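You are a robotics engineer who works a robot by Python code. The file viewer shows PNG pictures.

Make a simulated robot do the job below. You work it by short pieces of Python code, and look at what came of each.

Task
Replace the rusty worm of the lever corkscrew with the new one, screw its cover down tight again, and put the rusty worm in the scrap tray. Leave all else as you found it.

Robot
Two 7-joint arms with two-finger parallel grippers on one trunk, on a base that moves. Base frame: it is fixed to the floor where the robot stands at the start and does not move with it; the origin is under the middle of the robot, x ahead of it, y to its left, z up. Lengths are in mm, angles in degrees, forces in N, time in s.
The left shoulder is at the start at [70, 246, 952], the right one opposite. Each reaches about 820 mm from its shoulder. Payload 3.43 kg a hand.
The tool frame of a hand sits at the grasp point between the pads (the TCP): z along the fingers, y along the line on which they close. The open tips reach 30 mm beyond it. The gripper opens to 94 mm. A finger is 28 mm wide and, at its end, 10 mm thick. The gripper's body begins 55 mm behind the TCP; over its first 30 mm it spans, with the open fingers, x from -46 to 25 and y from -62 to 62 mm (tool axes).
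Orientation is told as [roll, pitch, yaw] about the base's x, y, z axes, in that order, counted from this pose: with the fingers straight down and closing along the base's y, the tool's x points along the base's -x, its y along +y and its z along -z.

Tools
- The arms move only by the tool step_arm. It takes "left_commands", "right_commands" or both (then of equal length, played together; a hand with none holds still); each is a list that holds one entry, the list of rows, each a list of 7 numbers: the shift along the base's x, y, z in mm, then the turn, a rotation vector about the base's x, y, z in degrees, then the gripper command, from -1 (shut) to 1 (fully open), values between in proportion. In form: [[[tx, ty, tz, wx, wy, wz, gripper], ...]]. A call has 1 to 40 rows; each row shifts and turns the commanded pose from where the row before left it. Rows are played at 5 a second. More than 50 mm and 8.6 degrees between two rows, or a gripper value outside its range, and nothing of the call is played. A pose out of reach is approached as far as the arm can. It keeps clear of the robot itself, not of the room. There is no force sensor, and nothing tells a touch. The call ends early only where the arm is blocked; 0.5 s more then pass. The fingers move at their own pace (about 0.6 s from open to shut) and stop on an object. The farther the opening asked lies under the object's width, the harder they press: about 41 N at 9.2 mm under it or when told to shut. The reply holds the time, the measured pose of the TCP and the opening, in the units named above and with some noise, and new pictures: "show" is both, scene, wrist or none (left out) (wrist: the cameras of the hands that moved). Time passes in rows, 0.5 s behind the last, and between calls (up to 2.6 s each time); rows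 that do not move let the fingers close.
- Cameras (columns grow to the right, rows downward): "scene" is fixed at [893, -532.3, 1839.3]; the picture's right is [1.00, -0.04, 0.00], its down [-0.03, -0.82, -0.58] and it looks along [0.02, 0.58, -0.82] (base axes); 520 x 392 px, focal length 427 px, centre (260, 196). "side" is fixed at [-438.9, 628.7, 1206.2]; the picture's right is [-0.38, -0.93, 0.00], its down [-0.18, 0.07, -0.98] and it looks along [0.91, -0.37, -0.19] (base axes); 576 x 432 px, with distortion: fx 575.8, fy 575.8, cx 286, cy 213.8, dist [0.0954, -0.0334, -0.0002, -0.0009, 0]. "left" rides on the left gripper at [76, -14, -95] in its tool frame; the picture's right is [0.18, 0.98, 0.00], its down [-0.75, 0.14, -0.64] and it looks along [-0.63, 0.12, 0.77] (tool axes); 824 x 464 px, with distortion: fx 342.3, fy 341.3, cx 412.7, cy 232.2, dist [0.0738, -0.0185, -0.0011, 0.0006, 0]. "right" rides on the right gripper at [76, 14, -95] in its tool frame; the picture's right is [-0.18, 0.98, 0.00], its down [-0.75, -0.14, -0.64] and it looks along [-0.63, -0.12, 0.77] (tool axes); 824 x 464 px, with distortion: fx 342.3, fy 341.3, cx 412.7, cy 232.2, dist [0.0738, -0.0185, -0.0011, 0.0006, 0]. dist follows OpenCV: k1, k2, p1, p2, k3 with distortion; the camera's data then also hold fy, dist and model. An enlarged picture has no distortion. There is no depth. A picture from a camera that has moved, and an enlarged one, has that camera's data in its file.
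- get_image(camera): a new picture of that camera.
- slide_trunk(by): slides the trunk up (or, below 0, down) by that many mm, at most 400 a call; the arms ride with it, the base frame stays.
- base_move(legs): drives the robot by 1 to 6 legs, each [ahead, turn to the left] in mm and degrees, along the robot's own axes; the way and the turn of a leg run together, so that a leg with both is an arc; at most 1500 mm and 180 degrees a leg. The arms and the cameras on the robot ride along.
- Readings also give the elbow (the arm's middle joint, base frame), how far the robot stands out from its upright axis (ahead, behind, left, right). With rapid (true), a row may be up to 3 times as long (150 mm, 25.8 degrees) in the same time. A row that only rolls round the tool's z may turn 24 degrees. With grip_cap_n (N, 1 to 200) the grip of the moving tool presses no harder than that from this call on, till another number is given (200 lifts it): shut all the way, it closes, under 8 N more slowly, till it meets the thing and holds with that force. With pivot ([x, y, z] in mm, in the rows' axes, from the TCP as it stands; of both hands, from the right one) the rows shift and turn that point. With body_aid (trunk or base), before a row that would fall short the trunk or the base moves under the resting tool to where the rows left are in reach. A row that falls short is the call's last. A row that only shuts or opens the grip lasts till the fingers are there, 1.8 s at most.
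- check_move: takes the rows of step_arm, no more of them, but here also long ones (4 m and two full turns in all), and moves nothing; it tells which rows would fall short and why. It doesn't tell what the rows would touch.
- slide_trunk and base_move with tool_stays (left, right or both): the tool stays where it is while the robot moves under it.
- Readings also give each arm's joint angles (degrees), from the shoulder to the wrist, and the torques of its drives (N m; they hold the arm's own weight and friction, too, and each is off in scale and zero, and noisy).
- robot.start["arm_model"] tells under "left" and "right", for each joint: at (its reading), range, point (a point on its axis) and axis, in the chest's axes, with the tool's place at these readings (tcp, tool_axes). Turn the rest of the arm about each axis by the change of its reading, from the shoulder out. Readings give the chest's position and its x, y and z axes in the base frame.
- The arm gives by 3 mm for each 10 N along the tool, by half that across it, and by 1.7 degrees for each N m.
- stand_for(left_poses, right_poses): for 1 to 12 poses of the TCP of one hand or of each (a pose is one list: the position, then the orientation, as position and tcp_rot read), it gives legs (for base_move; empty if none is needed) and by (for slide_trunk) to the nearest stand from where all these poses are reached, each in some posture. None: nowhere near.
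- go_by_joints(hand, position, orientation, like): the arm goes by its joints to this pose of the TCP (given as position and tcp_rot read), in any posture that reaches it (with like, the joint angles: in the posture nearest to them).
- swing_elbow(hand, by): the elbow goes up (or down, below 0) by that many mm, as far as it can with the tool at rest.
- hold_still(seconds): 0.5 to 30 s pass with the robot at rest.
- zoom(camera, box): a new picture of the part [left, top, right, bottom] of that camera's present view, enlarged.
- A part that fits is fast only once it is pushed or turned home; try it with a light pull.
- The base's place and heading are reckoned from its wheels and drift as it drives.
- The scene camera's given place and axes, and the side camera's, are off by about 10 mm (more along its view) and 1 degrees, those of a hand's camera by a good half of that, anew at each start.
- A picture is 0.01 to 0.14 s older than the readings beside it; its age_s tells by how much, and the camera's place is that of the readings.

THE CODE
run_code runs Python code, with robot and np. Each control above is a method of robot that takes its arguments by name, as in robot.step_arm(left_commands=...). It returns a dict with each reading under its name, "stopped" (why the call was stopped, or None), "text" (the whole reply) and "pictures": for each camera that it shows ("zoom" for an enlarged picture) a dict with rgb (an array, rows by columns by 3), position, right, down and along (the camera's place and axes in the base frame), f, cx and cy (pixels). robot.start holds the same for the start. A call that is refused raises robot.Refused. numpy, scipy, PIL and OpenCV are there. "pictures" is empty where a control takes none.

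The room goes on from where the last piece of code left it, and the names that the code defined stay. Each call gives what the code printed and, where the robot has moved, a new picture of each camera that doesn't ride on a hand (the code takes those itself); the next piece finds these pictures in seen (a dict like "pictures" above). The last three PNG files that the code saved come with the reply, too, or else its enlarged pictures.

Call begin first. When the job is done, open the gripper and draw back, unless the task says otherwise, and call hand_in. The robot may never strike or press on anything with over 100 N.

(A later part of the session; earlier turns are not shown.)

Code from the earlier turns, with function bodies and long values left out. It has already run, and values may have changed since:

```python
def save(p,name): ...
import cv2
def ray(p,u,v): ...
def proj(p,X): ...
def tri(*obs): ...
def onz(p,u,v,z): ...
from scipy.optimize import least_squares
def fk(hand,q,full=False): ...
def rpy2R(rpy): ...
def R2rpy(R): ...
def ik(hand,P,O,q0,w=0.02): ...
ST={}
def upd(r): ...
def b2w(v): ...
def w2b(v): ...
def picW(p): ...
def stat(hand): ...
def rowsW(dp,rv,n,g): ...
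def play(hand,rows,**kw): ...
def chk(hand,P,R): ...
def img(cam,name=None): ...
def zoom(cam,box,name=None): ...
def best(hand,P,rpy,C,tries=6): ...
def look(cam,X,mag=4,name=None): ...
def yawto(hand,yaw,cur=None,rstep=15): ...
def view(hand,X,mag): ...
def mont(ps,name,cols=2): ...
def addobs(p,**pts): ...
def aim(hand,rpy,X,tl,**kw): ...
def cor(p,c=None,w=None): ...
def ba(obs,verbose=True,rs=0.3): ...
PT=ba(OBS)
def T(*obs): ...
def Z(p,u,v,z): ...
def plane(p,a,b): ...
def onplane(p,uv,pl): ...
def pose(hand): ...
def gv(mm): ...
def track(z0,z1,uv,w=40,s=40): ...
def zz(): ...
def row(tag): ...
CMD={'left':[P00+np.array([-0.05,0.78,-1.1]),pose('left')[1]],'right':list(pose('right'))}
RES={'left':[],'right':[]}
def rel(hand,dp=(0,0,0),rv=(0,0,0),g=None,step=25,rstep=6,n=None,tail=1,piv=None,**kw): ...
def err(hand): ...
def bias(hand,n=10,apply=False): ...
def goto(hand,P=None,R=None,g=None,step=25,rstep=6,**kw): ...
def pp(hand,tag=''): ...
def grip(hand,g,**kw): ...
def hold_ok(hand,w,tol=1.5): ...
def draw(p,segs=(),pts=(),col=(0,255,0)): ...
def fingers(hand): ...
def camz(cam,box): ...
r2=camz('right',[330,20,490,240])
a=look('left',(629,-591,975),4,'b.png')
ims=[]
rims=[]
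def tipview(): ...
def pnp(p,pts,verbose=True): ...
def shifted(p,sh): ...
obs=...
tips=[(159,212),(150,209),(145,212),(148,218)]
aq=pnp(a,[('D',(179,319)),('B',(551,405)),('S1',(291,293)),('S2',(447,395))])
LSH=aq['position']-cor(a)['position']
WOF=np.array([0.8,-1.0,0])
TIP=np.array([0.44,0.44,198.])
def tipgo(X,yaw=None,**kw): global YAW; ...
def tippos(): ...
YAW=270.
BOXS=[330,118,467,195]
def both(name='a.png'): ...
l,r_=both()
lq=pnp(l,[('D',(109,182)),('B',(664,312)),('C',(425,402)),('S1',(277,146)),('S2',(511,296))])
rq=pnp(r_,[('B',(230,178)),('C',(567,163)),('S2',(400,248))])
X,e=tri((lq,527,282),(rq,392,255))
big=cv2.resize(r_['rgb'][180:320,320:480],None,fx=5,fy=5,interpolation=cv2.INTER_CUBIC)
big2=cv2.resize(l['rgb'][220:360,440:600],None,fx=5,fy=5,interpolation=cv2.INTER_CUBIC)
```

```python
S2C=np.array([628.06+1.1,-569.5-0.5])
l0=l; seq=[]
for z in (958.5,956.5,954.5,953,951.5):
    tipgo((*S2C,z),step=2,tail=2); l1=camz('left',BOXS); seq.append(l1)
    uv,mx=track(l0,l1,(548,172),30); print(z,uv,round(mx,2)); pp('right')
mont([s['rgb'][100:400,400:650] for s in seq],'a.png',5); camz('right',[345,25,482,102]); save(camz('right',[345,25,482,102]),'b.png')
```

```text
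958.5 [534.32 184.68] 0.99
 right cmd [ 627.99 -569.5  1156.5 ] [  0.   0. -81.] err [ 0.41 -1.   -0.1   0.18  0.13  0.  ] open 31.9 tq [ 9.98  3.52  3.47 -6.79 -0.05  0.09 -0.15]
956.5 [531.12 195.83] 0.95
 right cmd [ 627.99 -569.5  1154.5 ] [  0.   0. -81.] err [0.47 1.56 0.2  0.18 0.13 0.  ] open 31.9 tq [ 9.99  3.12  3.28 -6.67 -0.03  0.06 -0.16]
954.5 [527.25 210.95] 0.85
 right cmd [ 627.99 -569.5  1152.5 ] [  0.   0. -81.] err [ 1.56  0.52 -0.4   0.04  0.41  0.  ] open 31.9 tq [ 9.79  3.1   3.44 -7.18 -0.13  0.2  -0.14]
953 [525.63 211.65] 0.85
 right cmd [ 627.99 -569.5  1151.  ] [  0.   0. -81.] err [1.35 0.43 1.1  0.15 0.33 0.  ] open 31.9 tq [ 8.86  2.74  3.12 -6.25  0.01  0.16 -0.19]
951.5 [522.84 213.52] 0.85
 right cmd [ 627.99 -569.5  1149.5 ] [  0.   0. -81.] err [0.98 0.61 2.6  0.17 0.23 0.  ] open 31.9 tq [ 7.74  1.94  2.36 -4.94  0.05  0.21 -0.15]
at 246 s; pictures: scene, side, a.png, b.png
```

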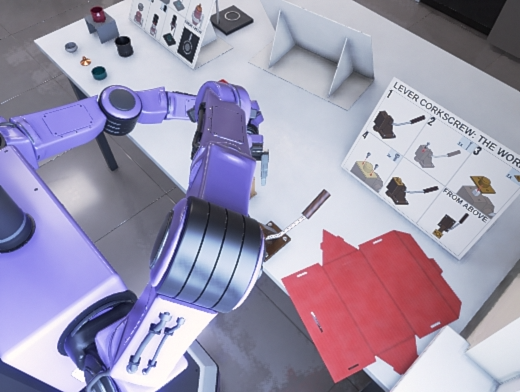

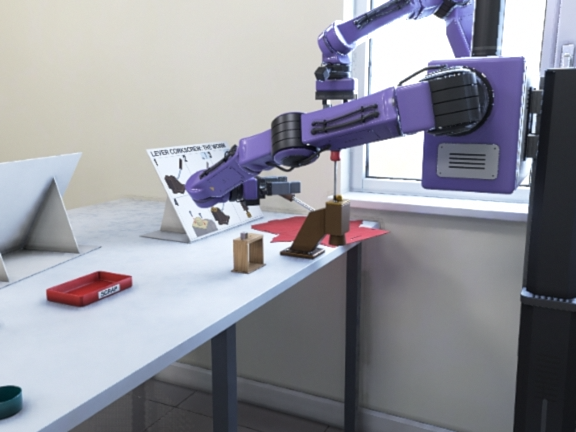

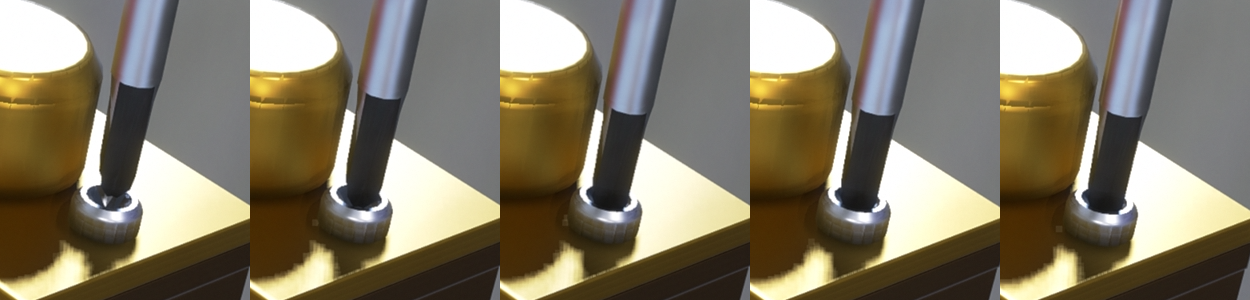

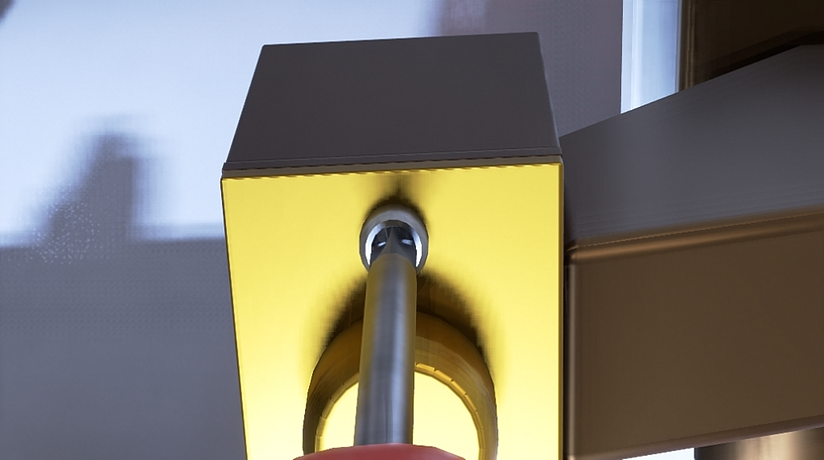

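```python
def turn(deg,dz=0,rstep=8,**kw):
    global YAW
    r=rel('right',(0,0,dz),rv=(0,0,deg),piv=CMD['right'][1]@TIP,rstep=rstep,**kw); YAW+=deg
    return r
def lg(tag=''):
    e=err('right'); print(tag,'yaw',round(YAW,1),'tipz',round(tippos()[2],1),'err',e,'t7',ST['right_joint torques'][6],'t1',ST['right_joint torques'][0],'op',ST['right_opening'])
tipgo((*S2C,949.5),step=2); lg()
seq=[camz('left',BOXS)]; rs=[camz('right',[345,25,482,102])]
for i in range(8):
    turn(5 if i<6 else 15); lg()
    if i%2: seq.append(camz('left',BOXS)); rs.append(camz('right',[345,25,482,102]))
mont([s['rgb'][100:400,400:650] for s in seq]+[s['rgb'][100:400,270:520] for s in rs],'a.png',5)
```

```text
yaw -81 tipz 949.5 err [ 1.23 -0.65  5.1  -0.02  0.1  -0.1 ] t7 -0.16 t1 6.59 op 31.9
 yaw -76 tipz 949.5 err [ 1.34 -0.74  5.1  -0.02  0.1  -0.3 ] t7 -0.19 t1 5.55 op 31.9
 yaw -71 tipz 949.5 err [ 0.41  0.41  4.5  -0.1   0.28 -0.1 ] t7 -0.18 t1 6.7 op 31.9
 yaw -66 tipz 949.5 err [ 1.45 -0.61  4.9   0.14  0.17 -0.4 ] t7 -0.22 t1 5.88 op 31.9
 yaw -61 tipz 949.5 err [ 1.18 -0.54  4.9   0.09  0.05 -0.1 ] t7 -0.15 t1 6.4 op 31.9
 yaw -56 tipz 949.5 err [ 1.32 -0.3   5.   -0.11  0.17 -0.3 ] t7 -0.22 t1 6.81 op 31.9
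 yaw -51 tipz 949.5 err [ 1.23 -0.65  5.    0.01  0.14 -0.1 ] t7 -0.2 t1 6.44 op 31.9
 yaw -36 tipz 949.5 err [ 1.46 -0.33  5.   -0.1   0.2   0.  ] t7 -0.22 t1 6.73 op 31.9
 yaw -21 tipz 949.5 err [ 1.18 -0.53  5.   -0.    0.   -0.2 ] t7 -0.19 t1 6.83 op 31.9
at 252 s; pictures: scene, side, a.png
```

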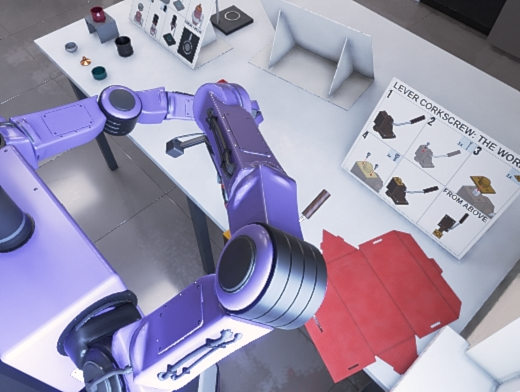

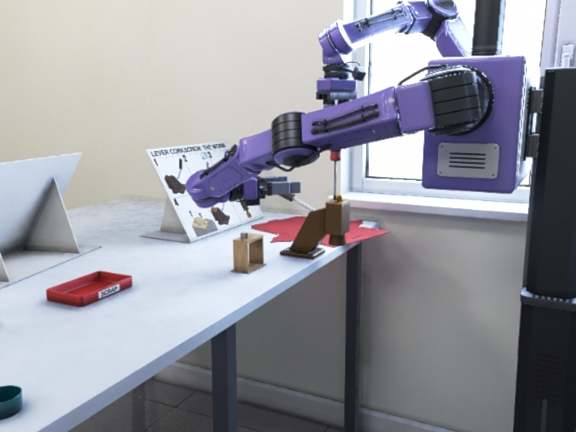

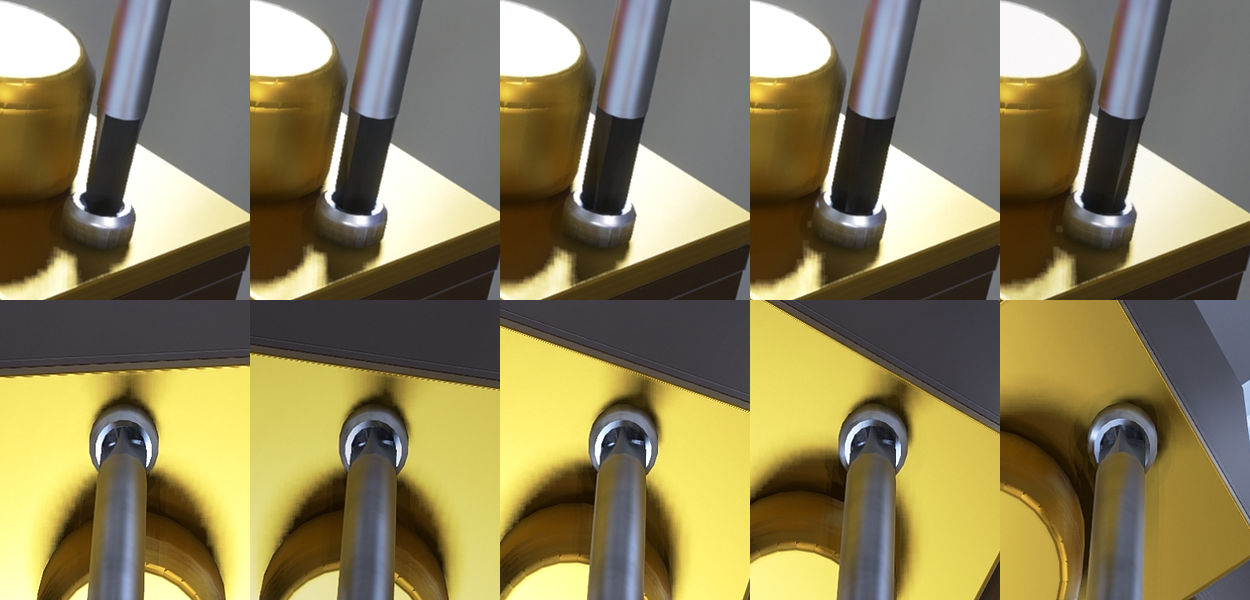

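```python
seq=[];rs=[]
for i in range(4):
    turn(75); lg(); seq.append(camz('left',BOXS)); rs.append(camz('right',[345,25,482,102]))
tipgo((*S2C,965),step=3); lg(); seq.append(camz('left',BOXS)); rs.append(camz('right',[345,25,482,102]))
mont([s['rgb'][100:400,400:650] for s in seq]+[s['rgb'][100:400,270:520] for s in rs],'a.png',5)
mont([l,seq[-1]],'b.png',1)
```

```text
yaw 54 tipz 949.5 err [ 0.9   1.08  5.6  -0.08  0.06 -0.4 ] t7 -0.1 t1 8.75 op 31.9
 yaw 129 tipz 949.5 err [ 0.41  0.26  5.9  -0.06  0.08 -0.2 ] t7 -0.15 t1 8.61 op 31.9
 yaw 204 tipz 949.5 err [-0.72 -0.07  5.5  -0.05 -0.13 -0.  ] t7 -0.2 t1 8.23 op 31.9
 yaw 279 tipz 949.5 err [-0.9   0.23  6.4   0.21 -0.07 -0.1 ] t7 -0.17 t1 8.67 op 31.8
 yaw 279 tipz 965.0 err [ 1.2   0.56 -0.1   0.23 -0.17 -0.  ] t7 -0.24 t1 13.88 op 31.8
at 263 s; pictures: scene, side, a.png, b.png
```

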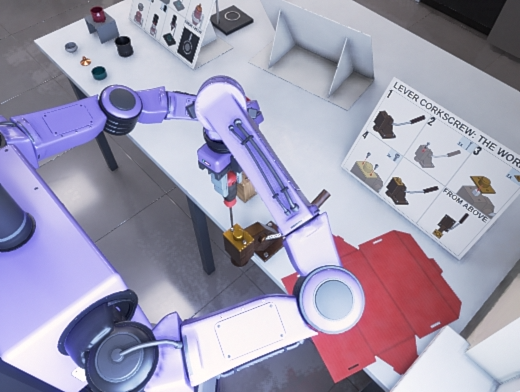

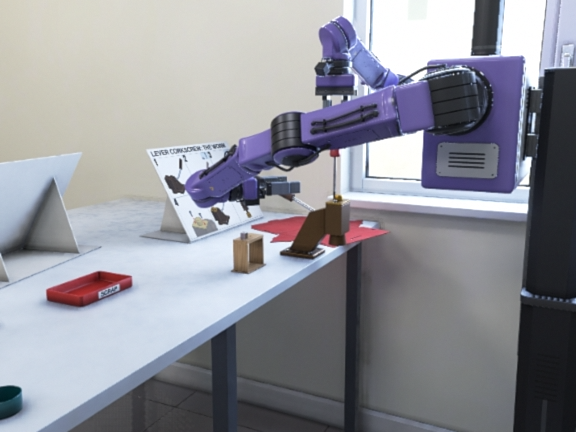

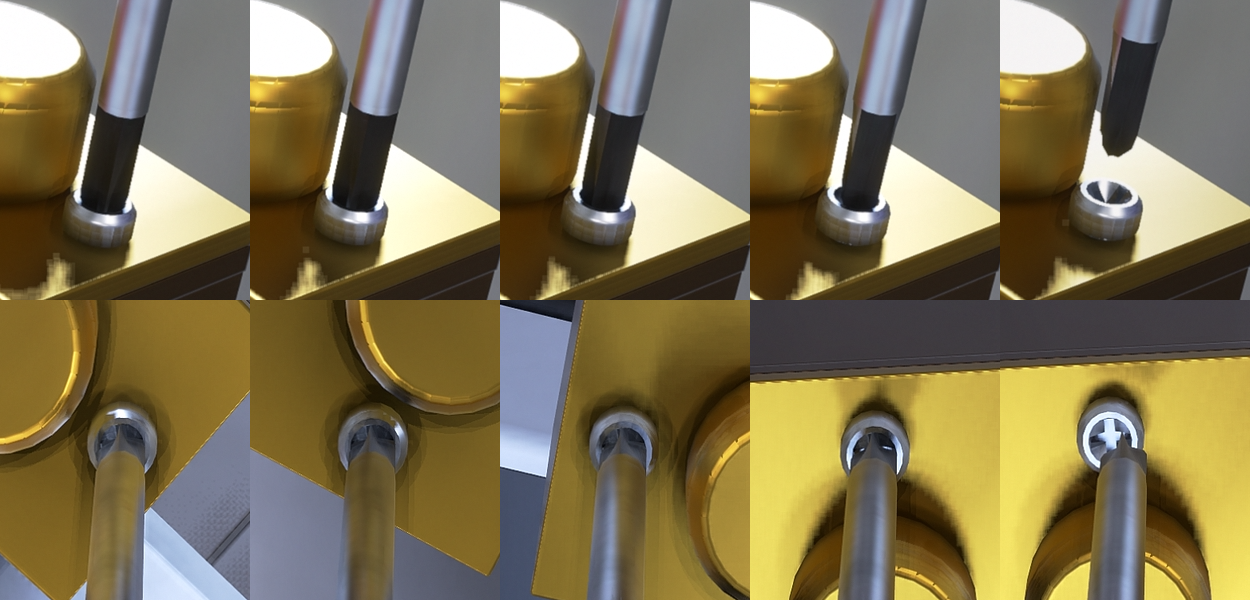

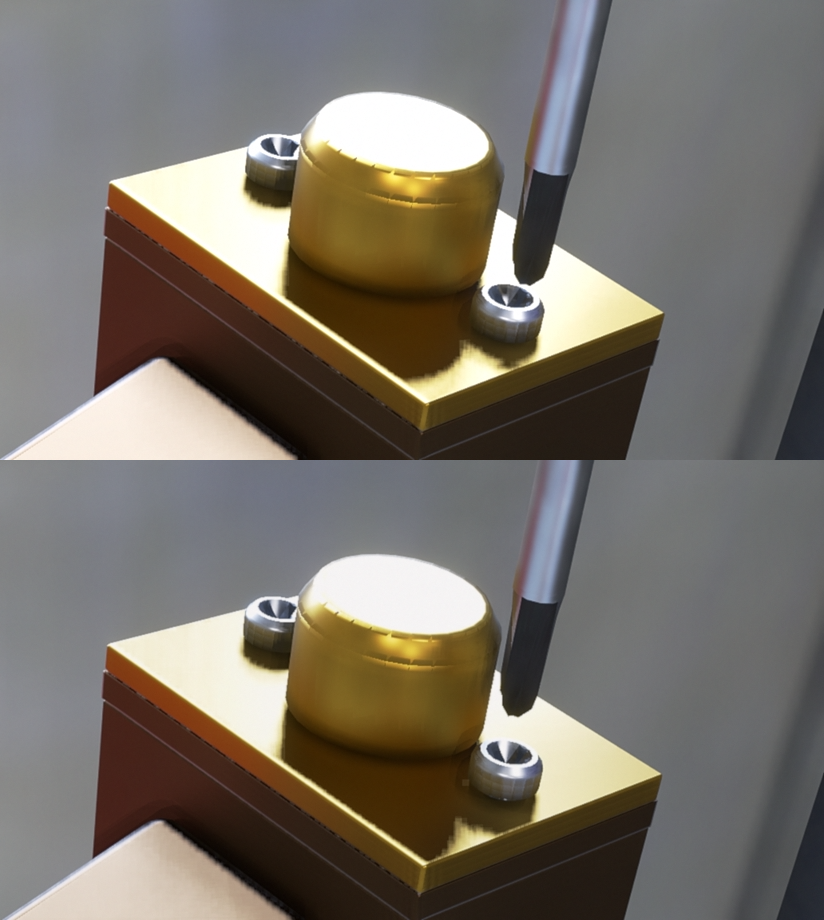

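```python
LREF=l
def rise(z,key,prev=0):
    uv0={'S2':(509,308),'S1':(268,158)}[key]; w={'S2':26,'S1':20}[key]
    c,m0=track(LREF,z,(425,405),28)
    a=cv2.cvtColor(LREF['rgb'],cv2.COLOR_RGB2GRAY).astype(np.float32);b=cv2.cvtColor(z['rgb'],cv2.COLOR_RGB2GRAY).astype(np.float32)
    u,v=uv0; tp=a[v-w+6:v+w+1,u-w:u+w+1]
    m=cv2.matchTemplate(b,tp,cv2.TM_CCOEFF_NORMED)
    mask=np.full(m.shape,-1,np.float32); y0=max(0,v-w-130); mask[y0:v-w+25,u-w-15:u-w+45]=m[y0:v-w+25,u-w-15:u-w+45]
    _,mx,_,(x,y)=cv2.minMaxLoc(mask); d=np.array([x+w-u,y+w-6-v])-(c-[425,405])
    q=cor(LREF); j=proj(q,PT[key]+[0,0,1])-proj(q,PT[key])
    return round(float(d@j/(j@j)),2),round(float(np.cross(j,d)/(j@j)),2),round(mx,2)
def roll(deg):
    global YAW
    rel('right',rv=(0,0,deg),rstep=20); YAW+=deg
SEAT=954.3
def unstroke(C,h,press=4.0):
    tipgo((*C,SEAT+h+8),step=3)
    if YAW!=-81: roll(-81-YAW)
    tipgo((*C,SEAT+h+3),step=3); tipgo((*C,SEAT+h-press),step=1.5); lg('in ')
    turn(360,0.7); lg('out')
    tipgo((*C,SEAT+h+9),step=3); hold_ok('right',32,0.6)
    return camz('left',BOXS)
print(rise(seq[-1],'S2'))
h=0.7; seq=[]
for i in range(4):
    z=unstroke(S2C,h); r=rise(z,'S2'); print(r); seq.append(z)
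    if abs(r[0]-h-0.7)>0.35: break
    h+=0.7
mont([s['rgb'][100:400,400:650] for s in seq],'a.png',5)
```

```text
(-14.33, 14.82, 0.9)
in  yaw -81 tipz 951.0 err [-0.01  0.52  5.    0.02 -0.1   0.  ] t7 -0.16 t1 6.46 op 31.8
out yaw 279 tipz 951.7 err [ 0.17  0.89  4.   -0.1  -0.02 -0.2 ] t7 -0.21 t1 9.0 op 31.8
(-9.2, -15.88, 0.89)
at 281 s; pictures: scene, side, a.png
```

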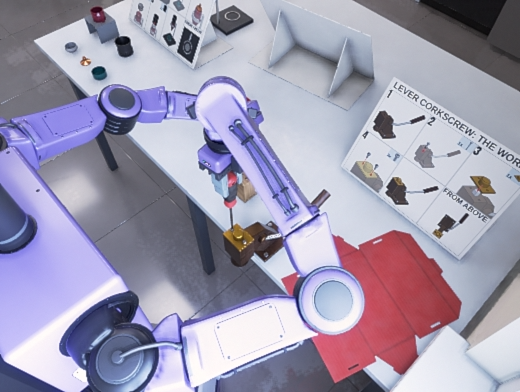

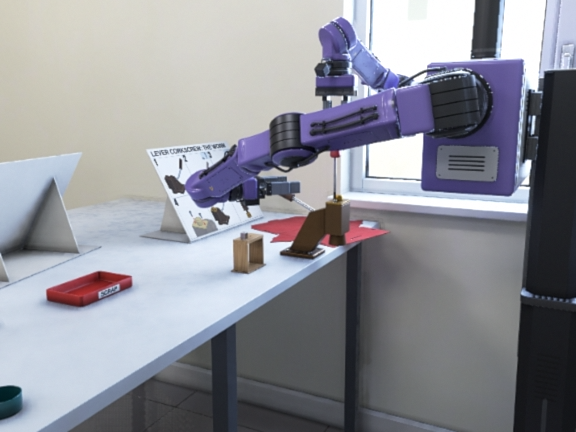

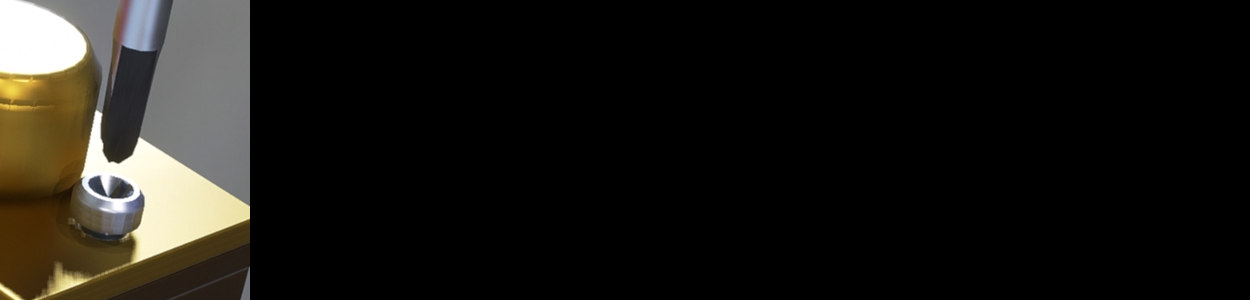

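```python
def ltrack(z0,z1,uv,w,s=(25,25,25,25)):
    a=cv2.cvtColor(z0['rgb'],cv2.COLOR_RGB2GRAY).astype(np.float32);b=cv2.cvtColor(z1['rgb'],cv2.COLOR_RGB2GRAY).astype(np.float32)
    u,v=map(int,uv); wx,wy=(w,w) if np.isscalar(w) else w; tp=a[v-wy:v+wy+1,u-wx:u+wx+1]
    x0,y0=max(0,u-wx-s[0]),max(0,v-wy-s[1]); sub=b[y0:v+wy+s[3]+1,x0:u+wx+s[2]+1]
    m=cv2.matchTemplate(sub,tp,cv2.TM_CCOEFF_NORMED); _,mx,_,(x,y)=cv2.minMaxLoc(m); dx=dy=0
    if 0<x<m.shape[1]-1: dx=(m[y,x-1]-m[y,x+1])/2/(m[y,x-1]-2*m[y,x]+m[y,x+1])
    if 0<y<m.shape[0]-1: dy=(m[y-1,x]-m[y+1,x])/2/(m[y-1,x]-2*m[y,x]+m[y+1,x])
    return np.array([x0+x+wx+dx-u,y0+y+wy+dy-v]),mx
def rise(z,key):
    uv0={'S2':(510,305),'S1':(270,155)}[key]; w={'S2':(26,17),'S1':(20,15)}[key]
    c,m0=ltrack(LREF,z,(115,195),30); c2,m2=ltrack(LREF,z,(655,320),30)
    d,mx=ltrack(LREF,z,uv0,w,(20,120,40,20)); d=d-(c+c2)/2
    q=cor(LREF); j=proj(q,PT[key]+[0,0,1])-proj(q,PT[key])
    return round(float(d@j/(j@j)),2),round(float(np.cross(j,d)/(j@j)),2),round(mx,2),c,c2
print(rise(z,'S2'),rise(z,'S1')); save(z,'a.png'); print(ST['trunk travel left (down, up)']); pp('left')
```

```text
(1.54, -0.07, 0.88, array([-1.25,  2.86], dtype=float32), array([-1.73,  1.39], dtype=float32)) (-0.02, -0.05, 0.99, array([-1.25,  2.86], dtype=float32), array([-1.73,  1.39], dtype=float32))
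[-778.0, 62.0]
 left cmd [ 735. -485. 1000.] [-45.  90.   0.] err [ 1.57 -0.42  1.01  0.13  0.27 -0.2 ] open 93.9 tq [18.94 -1.14  4.11 -1.59  0.46  0.48  0.01]
at 281 s; pictures: a.png
```

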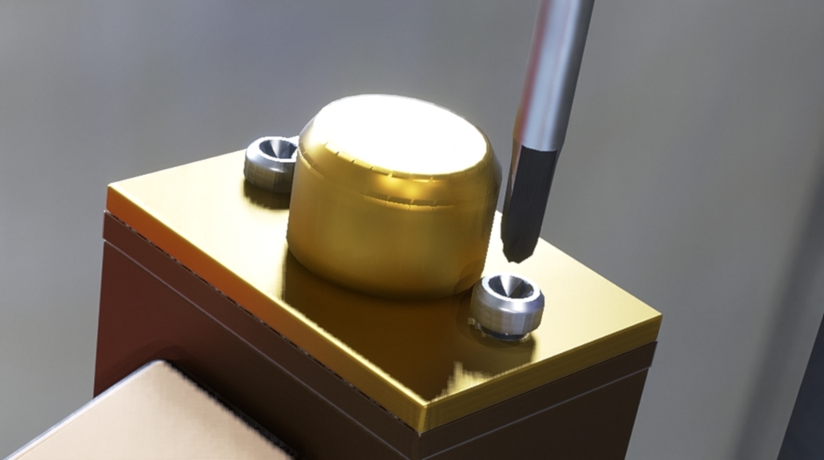

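```python
def unstroke(C,h,press=3.5):
    tipgo((*C,SEAT+h+9),step=3)
    if YAW!=-81: roll(-81-YAW)
    tipgo((*C,SEAT+h+3),step=3); tipgo((*C,SEAT+h-press),step=1.5); lg('in ')
    turn(360,0.8); lg('out')
    tipgo((*C,SEAT+h+10),step=3); hold_ok('right',32,0.6)
    return camz('left',BOXS)
h=1.55; seq=[]
for i in range(5):
    z=unstroke(S2C,h); r=rise(z,'S2'); print(r[:3],ST['trunk travel left (down, up)']); seq.append(z)
    ok=abs(r[0]-h-0.8)<0.3; h=r[0]
    if not ok: break
mont([s['rgb'][100:400,400:650] for s in seq],'a.png',5)
```

```text
in  yaw -81 tipz 952.4 err [0.71 0.44 4.25 0.   0.   0.  ] t7 -0.13 t1 6.58 op 31.7
out yaw 279 tipz 953.1 err [-0.1  -0.05  3.35  0.23 -0.17 -0.1 ] t7 -0.18 t1 9.27 op 31.8
(2.37, -0.05, 0.88) [-778.0, 62.0]
in  yaw -81 tipz 953.2 err [-0.83  0.17  7.23 -0.53 -0.49 -0.3 ] t7 -0.22 t1 3.27 op 31.7
out yaw 279 tipz 954.0 err [-0.76  0.25  6.13  0.34 -0.25 -0.3 ] t7 -0.14 t1 6.22 op 31.7
(3.13, -0.09, 0.87) [-778.0, 62.0]
in  yaw -81 tipz 953.9 err [-0.57  0.47  7.17  0.18 -0.48  0.1 ] t7 -0.18 t1 2.86 op 31.5
out yaw 279 tipz 954.7 err [-0.22  0.58  5.87  0.21 -0.07 -0.1 ] t7 -0.22 t1 6.56 op 31.3
Traceback (most recent call last):
  File "code53", line 11, in <module>
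    z=unstroke(S2C,h); r=rise(z,'S2'); print(r[:3],ST['trunk travel left (down, up)']); seq.append(z)
  File "code53", line 7, in unstroke
    tipgo((*C,SEAT+h+10),step=3); hold_ok('right',32,0.6)
                                  ~~~~~~~^^^^^^^^^^^^^^^^
  File "code36", line 4, in hold_ok
    if abs(ST[hand+'_opening']-w)>tol: raise RuntimeError('opening changed %s'%ST[hand+'_opening'])
                                       ^^^^^^^^^^^^^^^^^^^^^^^^^^^^^^^^^^^^^^^^^^^^^^^^^^^^^^^^^^^^
RuntimeError: opening changed 31.3
at 337 s; pictures: scene, side, 428_zoom.png, 436_zoom.png
```

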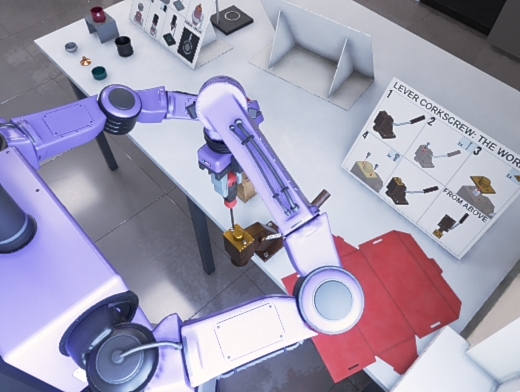

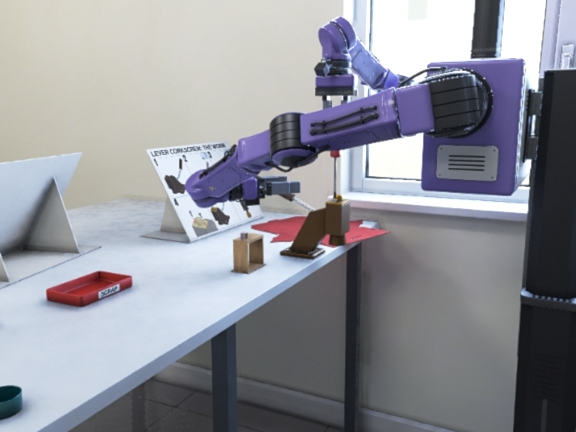

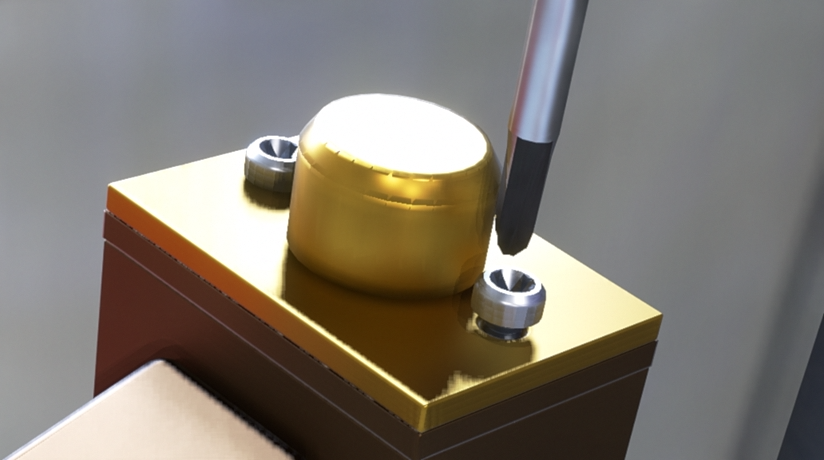

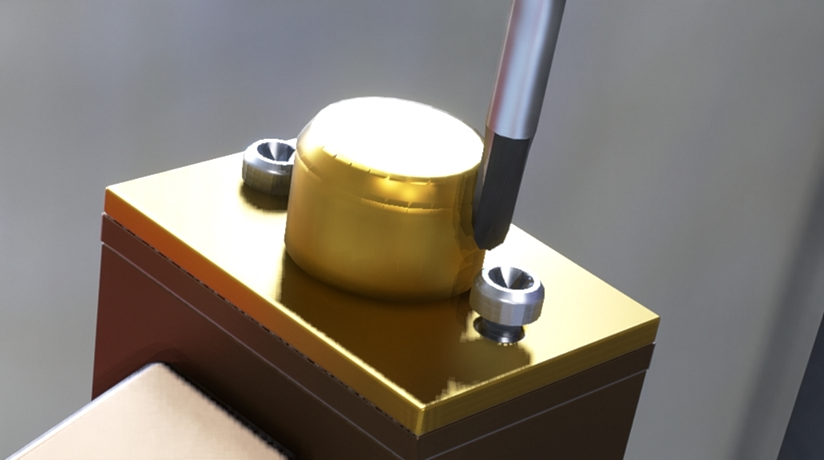

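```python
z=camz('left',BOXS); print(rise(z,'S2')[:3]); 
r3=camz('right',[330,20,490,240]); r4=camz('right',[345,25,482,102]); mont([r2,r3],'a.png',1); mont([z,r4],'b.png',1); pp('right'); print(tippos())
```

```text
(3.34, 0.16, 0.87)
 right cmd [ 627.99 -569.5  1165.43] [  0.   0. -81.] err [ 0.52  0.22 -3.53  0.17  0.23  0.1 ] open 31.3 tq [13.68  0.23  8.1  -1.43 -0.09  0.09 -0.2 ]
[ 629.16 -570.    967.43]
at 337 s; pictures: a.png, b.png
```

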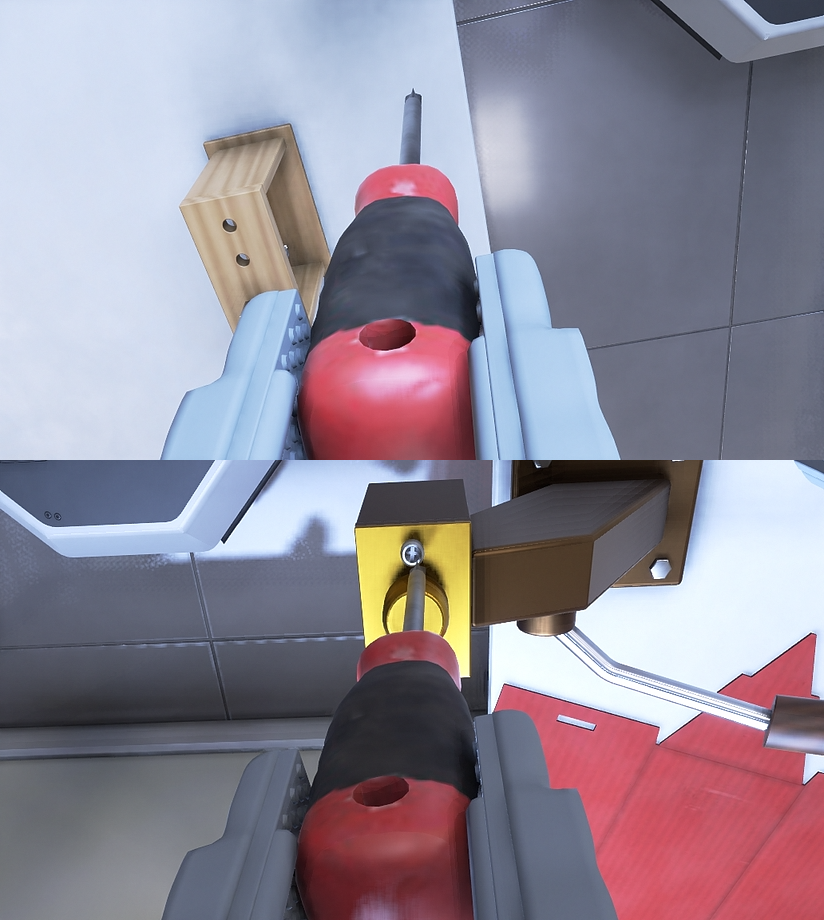

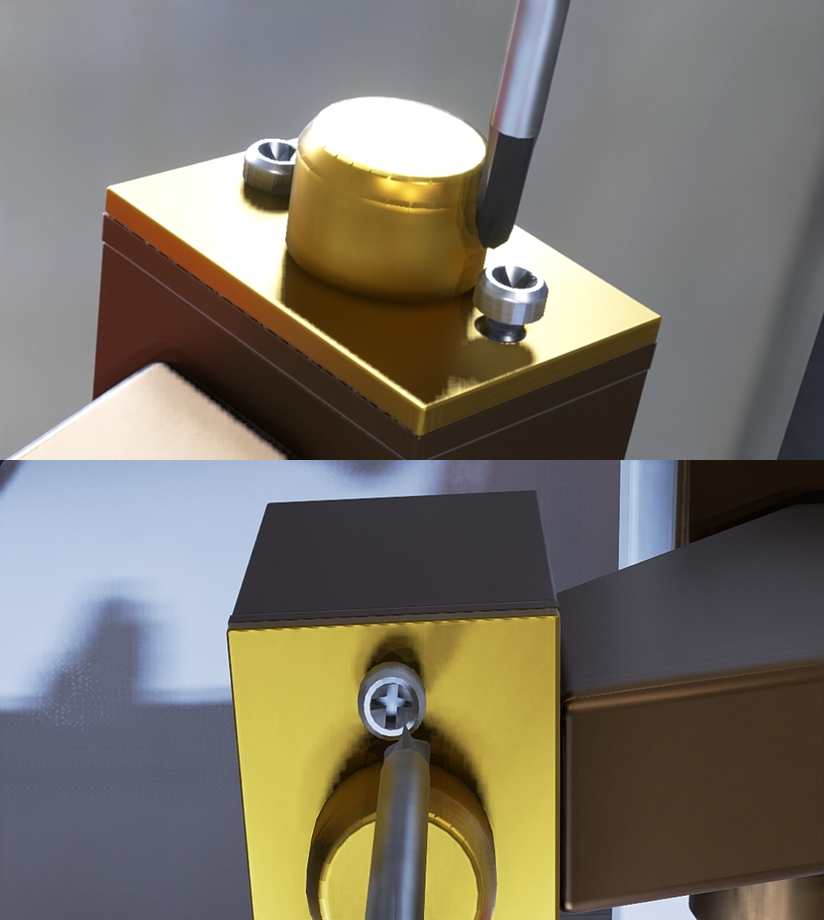

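```python
def lcam(z):
    c,_=ltrack(LREF,z,(115,195),30); c2,_=ltrack(LREF,z,(655,320),30); d=(c+c2)/2
    q=dict(lq); q['rgb']=z['rgb']; q['cx']=lq['cx']+d[0]; q['cy']=lq['cy']+d[1]; return q
lz=lcam(z); rq=pnp(r4,[('B',(228,171)),('C',(559,156))])
X,e=tri((lz,492,248),(rq,405,280)); print(X,e,tippos(),X-tippos())
print('screw',tri((lz,511,277),(rq,392,247)))
for i in range(4):
    rel('right',(0,0,2 if i%2==0 else -2)); print(err('right'))
```

```text
shift [-0.01 -0.43  0.27] res 0.13604129413905294
[ 629.34 -572.91  963.29] [0.08 0.08] [ 629.16 -570.    967.43] [ 0.18 -2.91 -4.14]
screw (array([ 627.8 , -569.81,  960.32]), array([0.22, 0.22]))
[ 1.63 -0.33 -4.13  0.17  0.23  0.1 ]
[ 0.76  0.66 -4.73  0.17  0.23  0.1 ]
[-0.45 -0.93 -4.03  0.17  0.23  0.1 ]
[ 1.14  1.26 -3.43  0.17  0.23  0.1 ]
at 339 s; pictures: scene, side
```

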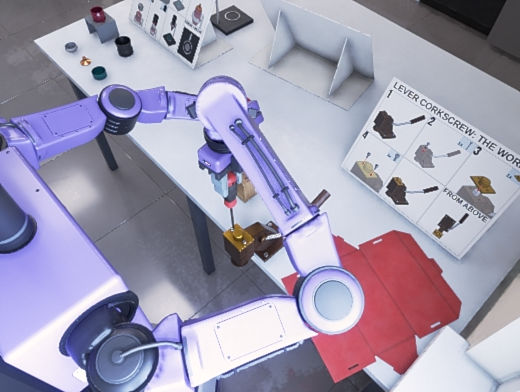

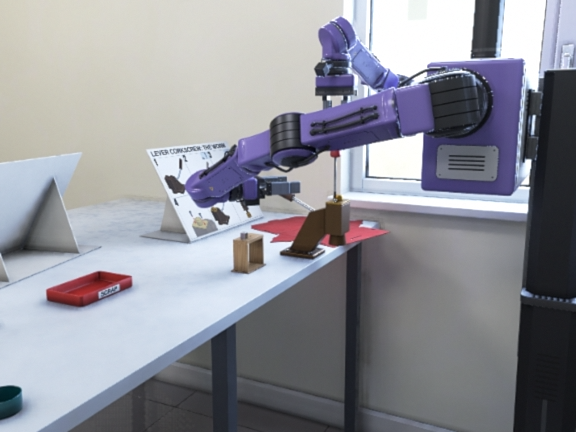

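```python
rel('right',(0,0,10)); print(err('right'),ST['trunk travel left (down, up)'],b2w(ST['chest position']))
for k in range(4):
    turn(-90); print(YAW,err('right'),ST['trunk travel left (down, up)'],b2w(ST['chest position']))
RES['right']=[]
for i in range(6):
    rel('right',(0,0,2 if i%2==0 else -2)); print(err('right'))
r=rel('right',(0,0,0)); print(r['text'])
```

```text
[ 0.96  2.45 -3.93  0.17  0.23  0.1 ] [-778.0, 62.0] [ 229.17 -504.29 1197.4 ]
189 [ 1.42  1.19 -4.23  0.18  0.13 -0.  ] [-778.0, 62.0] [ 229.26 -504.49 1197.5 ]
99 [ 0.29  0.74 -4.03  0.1   0.02 -0.2 ] [-778.0, 62.0] [ 229.93 -505.71 1197.  ]
9 [ 0.04  1.32 -3.83  0.1   0.02 -0.  ] [-778.0, 62.0] [ 229.85 -505.65 1197.2 ]
-81 [ 1.48 -0.2  -2.53  0.17  0.23  0.  ] [-778.0, 62.0] [ 230.22 -505.83 1197.2 ]
[ 1.57  0.38 -4.23  0.17  0.23  0.  ]
[ 1.07  0.41 -2.93  0.17  0.23  0.  ]
[-0.85  0.45 -4.33  0.17  0.23  0.  ]
[ 0.97  0.75 -3.13  0.17  0.23  0.  ]
[ 0.82 -0.82 -4.13  0.17  0.23  0.  ]
[ 0.39 -0.72 -3.43  0.18  0.13  0.  ]
time_s: 355.3
left_position: [874.9, 102.4, 1002.3]
left_tcp_rot: [108.9, 89.7, -166.2]
left_opening: 93.9
left_joint angles: [79.2, 9.1, 65.7, 36.5, 58.7, -136.7, 116.7]
left_joint torques: [19.62, -0.71, 4.19, -1.39, 0.43, 0.57, 0.04]
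left_elbow: [596.3, 191.3, 1132.2]
right_position: [848.2, -32.6, 1171.5]
right_tcp_rot: [-0.2, 0.2, -41.0]
right_opening: 31.3
right_joint angles: [163.7, 12.7, 40.5, 109.9, 1.0, -79.4, 150.5]
right_joint torques: [9.54, 3.32, 2.74, -7.09, -0.08, 0.08, -0.16]
right_elbow: [819.8, -352.5, 1464.9]
right joints allow a turn about the tool's z of: [30.0, -360.0]
trunk travel left (down, up): [-778.0, 62.0]
robot x, y, heading: [499.5, -239.7, 40.4]
stands out: [700.0, 272.0, 341.0, 359.0]
chest position: [501.3, -239.6, 1197.2]
chest axes: [[0.7628, 0.6466, -0.0002], [-0.6466, 0.7628, 0.0], [0.0001, 0.0001, 1.0]]
at 355 s; pictures: scene, side
```

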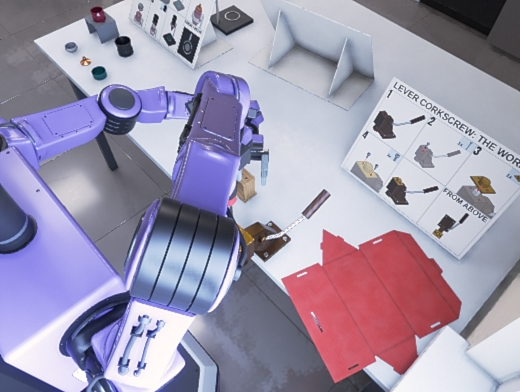

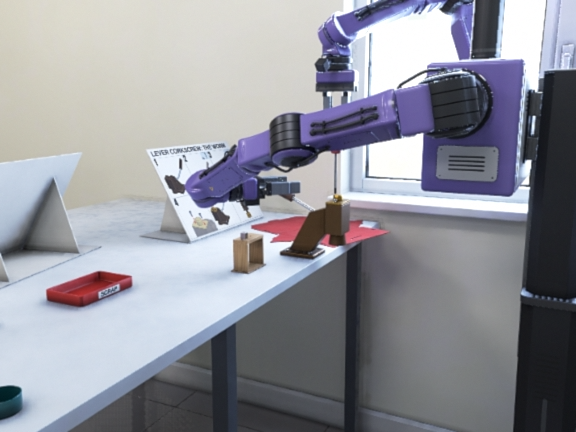

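```python
CMD['right'][0]=CMD['right'][0]+[0,0,-3.7]; RES['right']=[]
TIP=np.array([-2.3,-0.1,198.3])
RB=[345,25,482,102]
def hover(C,ztop,gap=3):
    tipgo((*C,ztop+gap+4),step=4); tipgo((*C,ztop+gap),step=2,tail=2); lg('hover')
    return camz('left',BOXS),camz('right',RB)
def showtip(l_,r__,key,name='a.png'):
    u,v=proj(cor(lq),PT[key]); u=int(u)
    A_=cv2.resize(l_['rgb'][int(v)-130:int(v)+50,u-80:u+100],None,fx=3,fy=3,interpolation=cv2.INTER_CUBIC)
    B_=cv2.resize(r__['rgb'][160:340,310:490],None,fx=3,fy=3,interpolation=cv2.INTER_CUBIC)
    print('left crop origin',u-80,int(v)-130,'right crop origin 310 160; x3'); mont([A_,B_],name)
l1,r1=hover(S2C,960.4); showtip(l1,r1,'S2')
```

```text
hover yaw -81 tipz 963.4 err [ 0.42 -0.23 -0.8   0.08  0.11  0.1 ] t7 -0.17 t1 9.85 op 31.3
left crop origin 430 167 right crop origin 310 160; x3
at 357 s; pictures: scene, side, a.png
```

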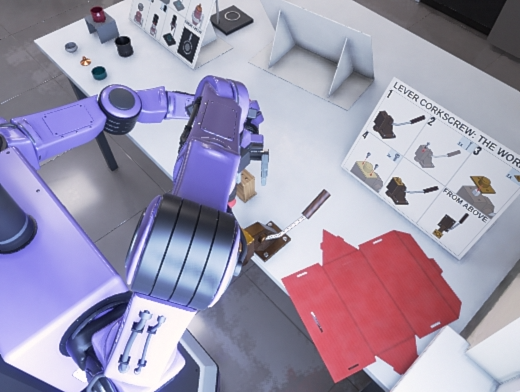

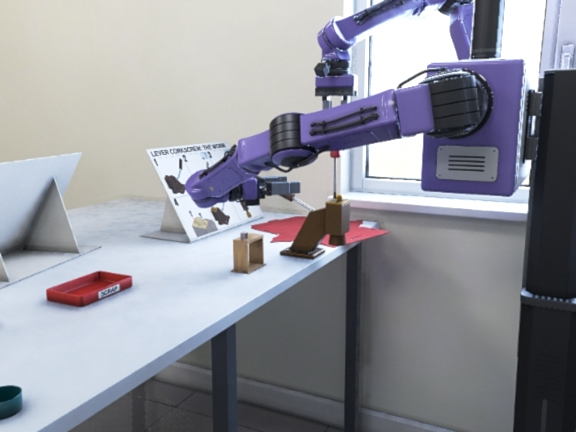

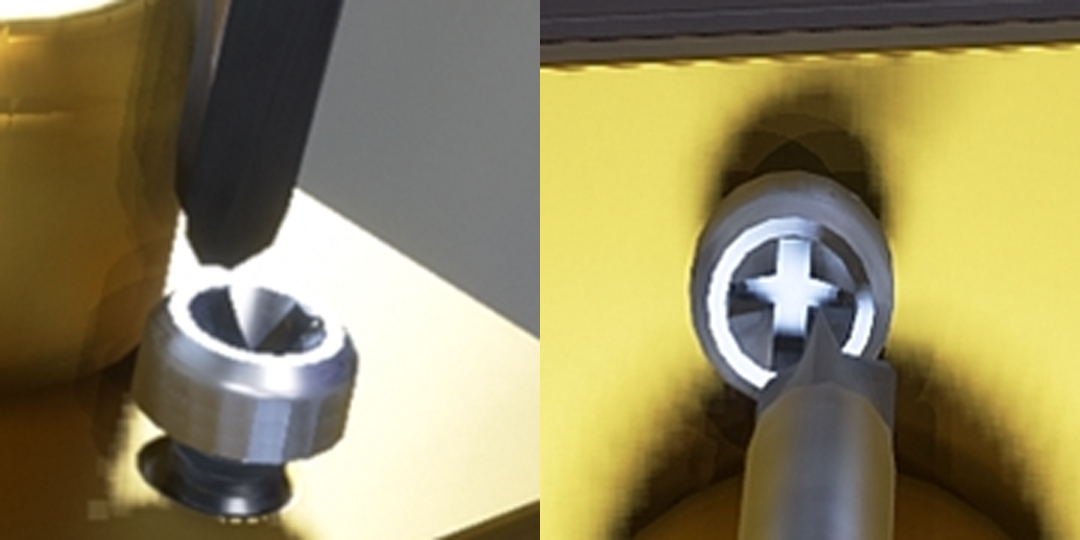

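```python
def offs(l_,r__,key,lt,ls,rw,rs):
    u,v=proj(cor(lq),PT[key]); o1=np.array([int(u)-80,int(v)-130]); o2=np.array([310,160])
    f1=lambda p:o1+(np.array(p)-1)/3; f2=lambda p:o2+(np.array(p)-[540,0]-1)/3
    L_=lcam(l_); R_=cor(r__)
    S,_=tri((L_,*f1(ls)),(R_,*f2(rs)))
    JL=np.array([proj(L_,S+e)-proj(L_,S) for e in np.eye(3)]).T; JR=np.array([proj(R_,S+e)-proj(R_,S) for e in np.eye(3)]).T
    b=np.r_[f1(lt)-f1(ls),f2(rw)+[-0.5,18]-f2(rs)]
    d,res,_,_=np.linalg.lstsq(np.vstack([JL,JR]),b,rcond=None); print('tip-screw',d,'res px',np.sqrt(res)); return d
d=offs(l1,r1,'S2',(220,264),(250,315),(824,305),(790,310))
tp=tippos(); S2C=tp[:2]-d[:2]; ztop=tp[2]-d[2]; print(S2C,ztop)
tipgo((*S2C,ztop+1),step=2); tipgo((*S2C,ztop-2.8),step=1.5); lg(); tipgo((*S2C,ztop-2.8-2.5),step=1.5); lg()
l2,r2_=camz('left',BOXS),camz('right',RB); showtip(l2,r2_,'S2')
```

```text
tip-screw [ 1.32 -1.33  2.11] res px [2.17]
[ 627.84 -568.67] 961.2949320797677
 yaw -81 tipz 958.5 err [ 0.72  0.48 -0.49  0.08  0.11  0.1 ] t7 -0.2 t1 9.23 op 31.3
 yaw -81 tipz 956.0 err [0.49 0.67 1.51 0.1  0.02 0.1 ] t7 -0.08 t1 8.74 op 31.3
left crop origin 430 167 right crop origin 310 160; x3
at 359 s; pictures: scene, side, a.png
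```

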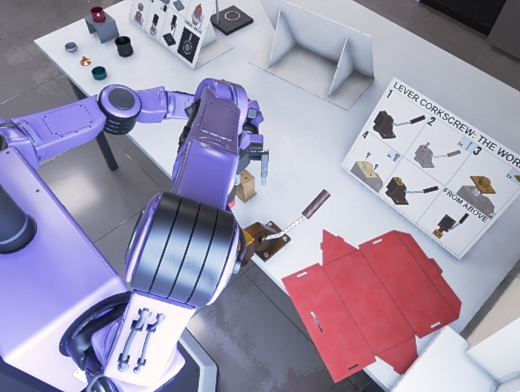

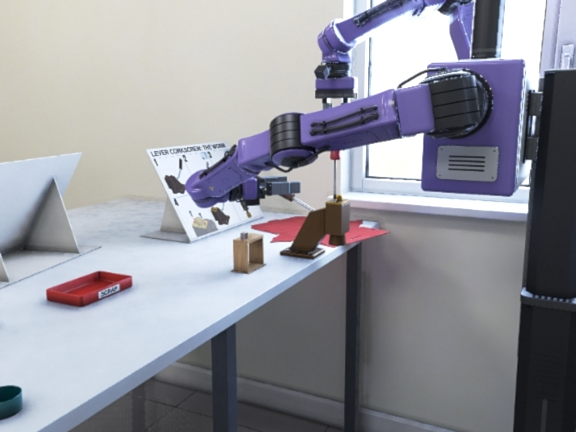

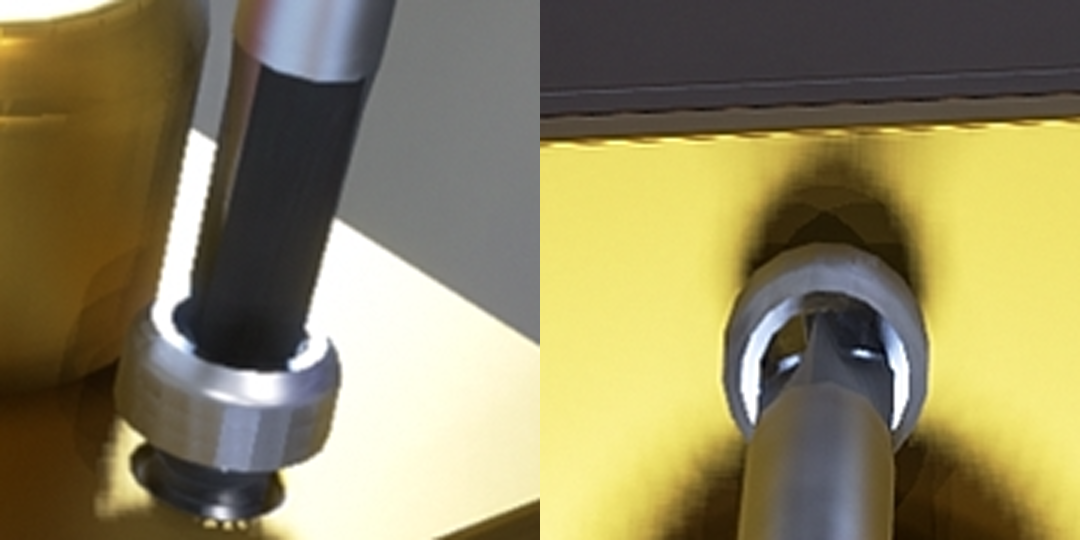

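```python
tipgo((*S2C,954.8),step=1.5); lg()
turn(180,0.2); lg(); l2=camz('left',BOXS); turn(180,0.2); lg(); l3=camz('left',BOXS)
tipgo((*S2C,964),step=2); lg(); l4=camz('left',BOXS); tipgo((*S2C,985),step=4); lg(); l5=camz('left',BOXS)
print(rise(l5,'S2')[:3]); mont([s['rgb'][100:400,400:650] for s in (l2,l3,l4,l5)],'a.png',4); save(camz('right',RB),'b.png')
```

```text
yaw -81 tipz 954.8 err [-0.09  0.76  2.3  -0.08 -0.11  0.  ] t7 -0.18 t1 7.41 op 31.3
 yaw 99 tipz 955.0 err [-0.1   0.34  1.9  -0.46 -0.27 -0.2 ] t7 -0.16 t1 10.97 op 31.3
 yaw 279 tipz 955.2 err [ 0.77 -0.08  2.7  -0.08 -0.11  0.  ] t7 -0.2 t1 11.78 op 31.2
 yaw 279 tipz 964.0 err [-0.13 -0.38  0.6   0.07  0.21  0.  ] t7 -0.13 t1 13.84 op 31.2
 yaw 279 tipz 985.0 err [-0.31  0.82 -0.8   0.07  0.21  0.  ] t7 -0.16 t1 13.36 op 31.2
(3.26, 0.1, 0.87)
at 373 s; pictures: scene, side, a.png, b.png
```

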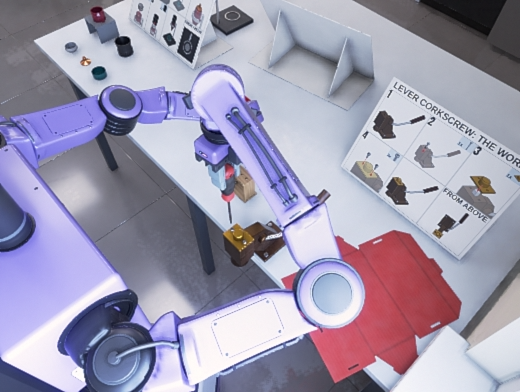

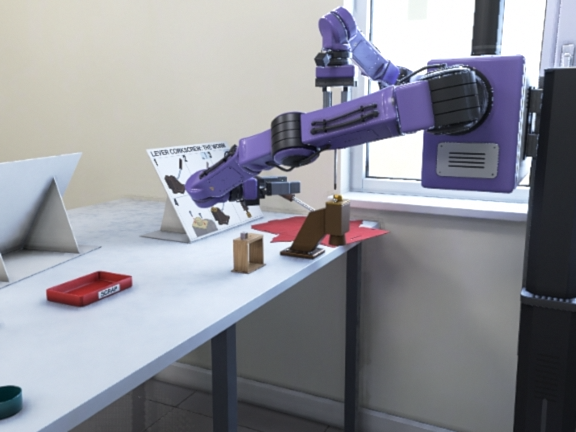

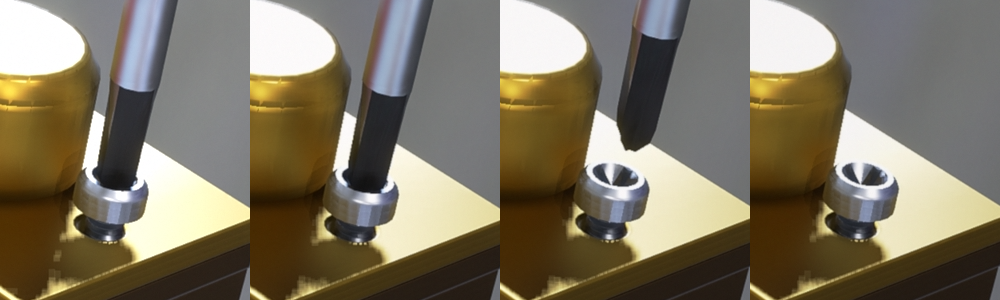

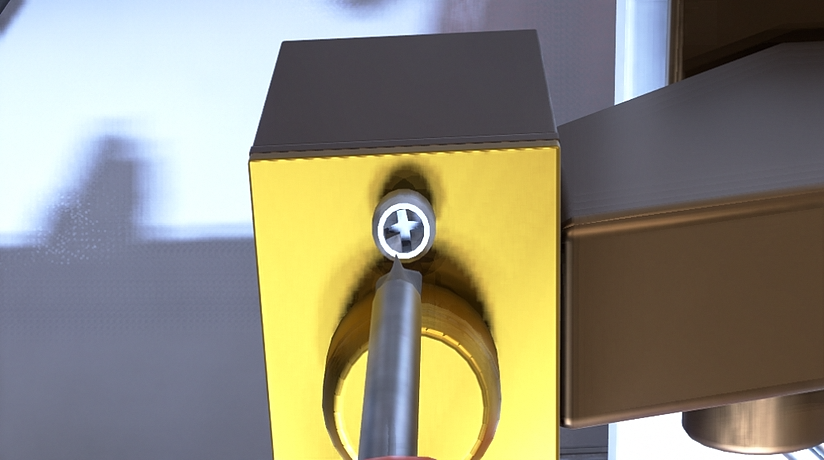

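```python
print(ST['trunk travel left (down, up)'])
TIP=np.array([-1.7,-1.0,198.3])
S1C=S2C+(PT['S1']-PT['S2'])[:2]
tipgo((*S1C,985),step=8); turn(-360); lg()
l1,r1=hover(S1C,957.9); showtip(l1,r1,'S1')
```

```text
[-783.0, 57.0]
 yaw -81 tipz 985.0 err [ 0.26  0.68 -0.   -0.13  0.18 -0.  ] t7 -0.15 t1 9.73 op 31.2
hover yaw -81 tipz 960.9 err [-0.15  0.5   0.1  -0.33  0.15  0.2 ] t7 -0.16 t1 10.17 op 31.3
left crop origin 197 16 right crop origin 310 160; x3
at 387 s; pictures: scene, side, a.png
```

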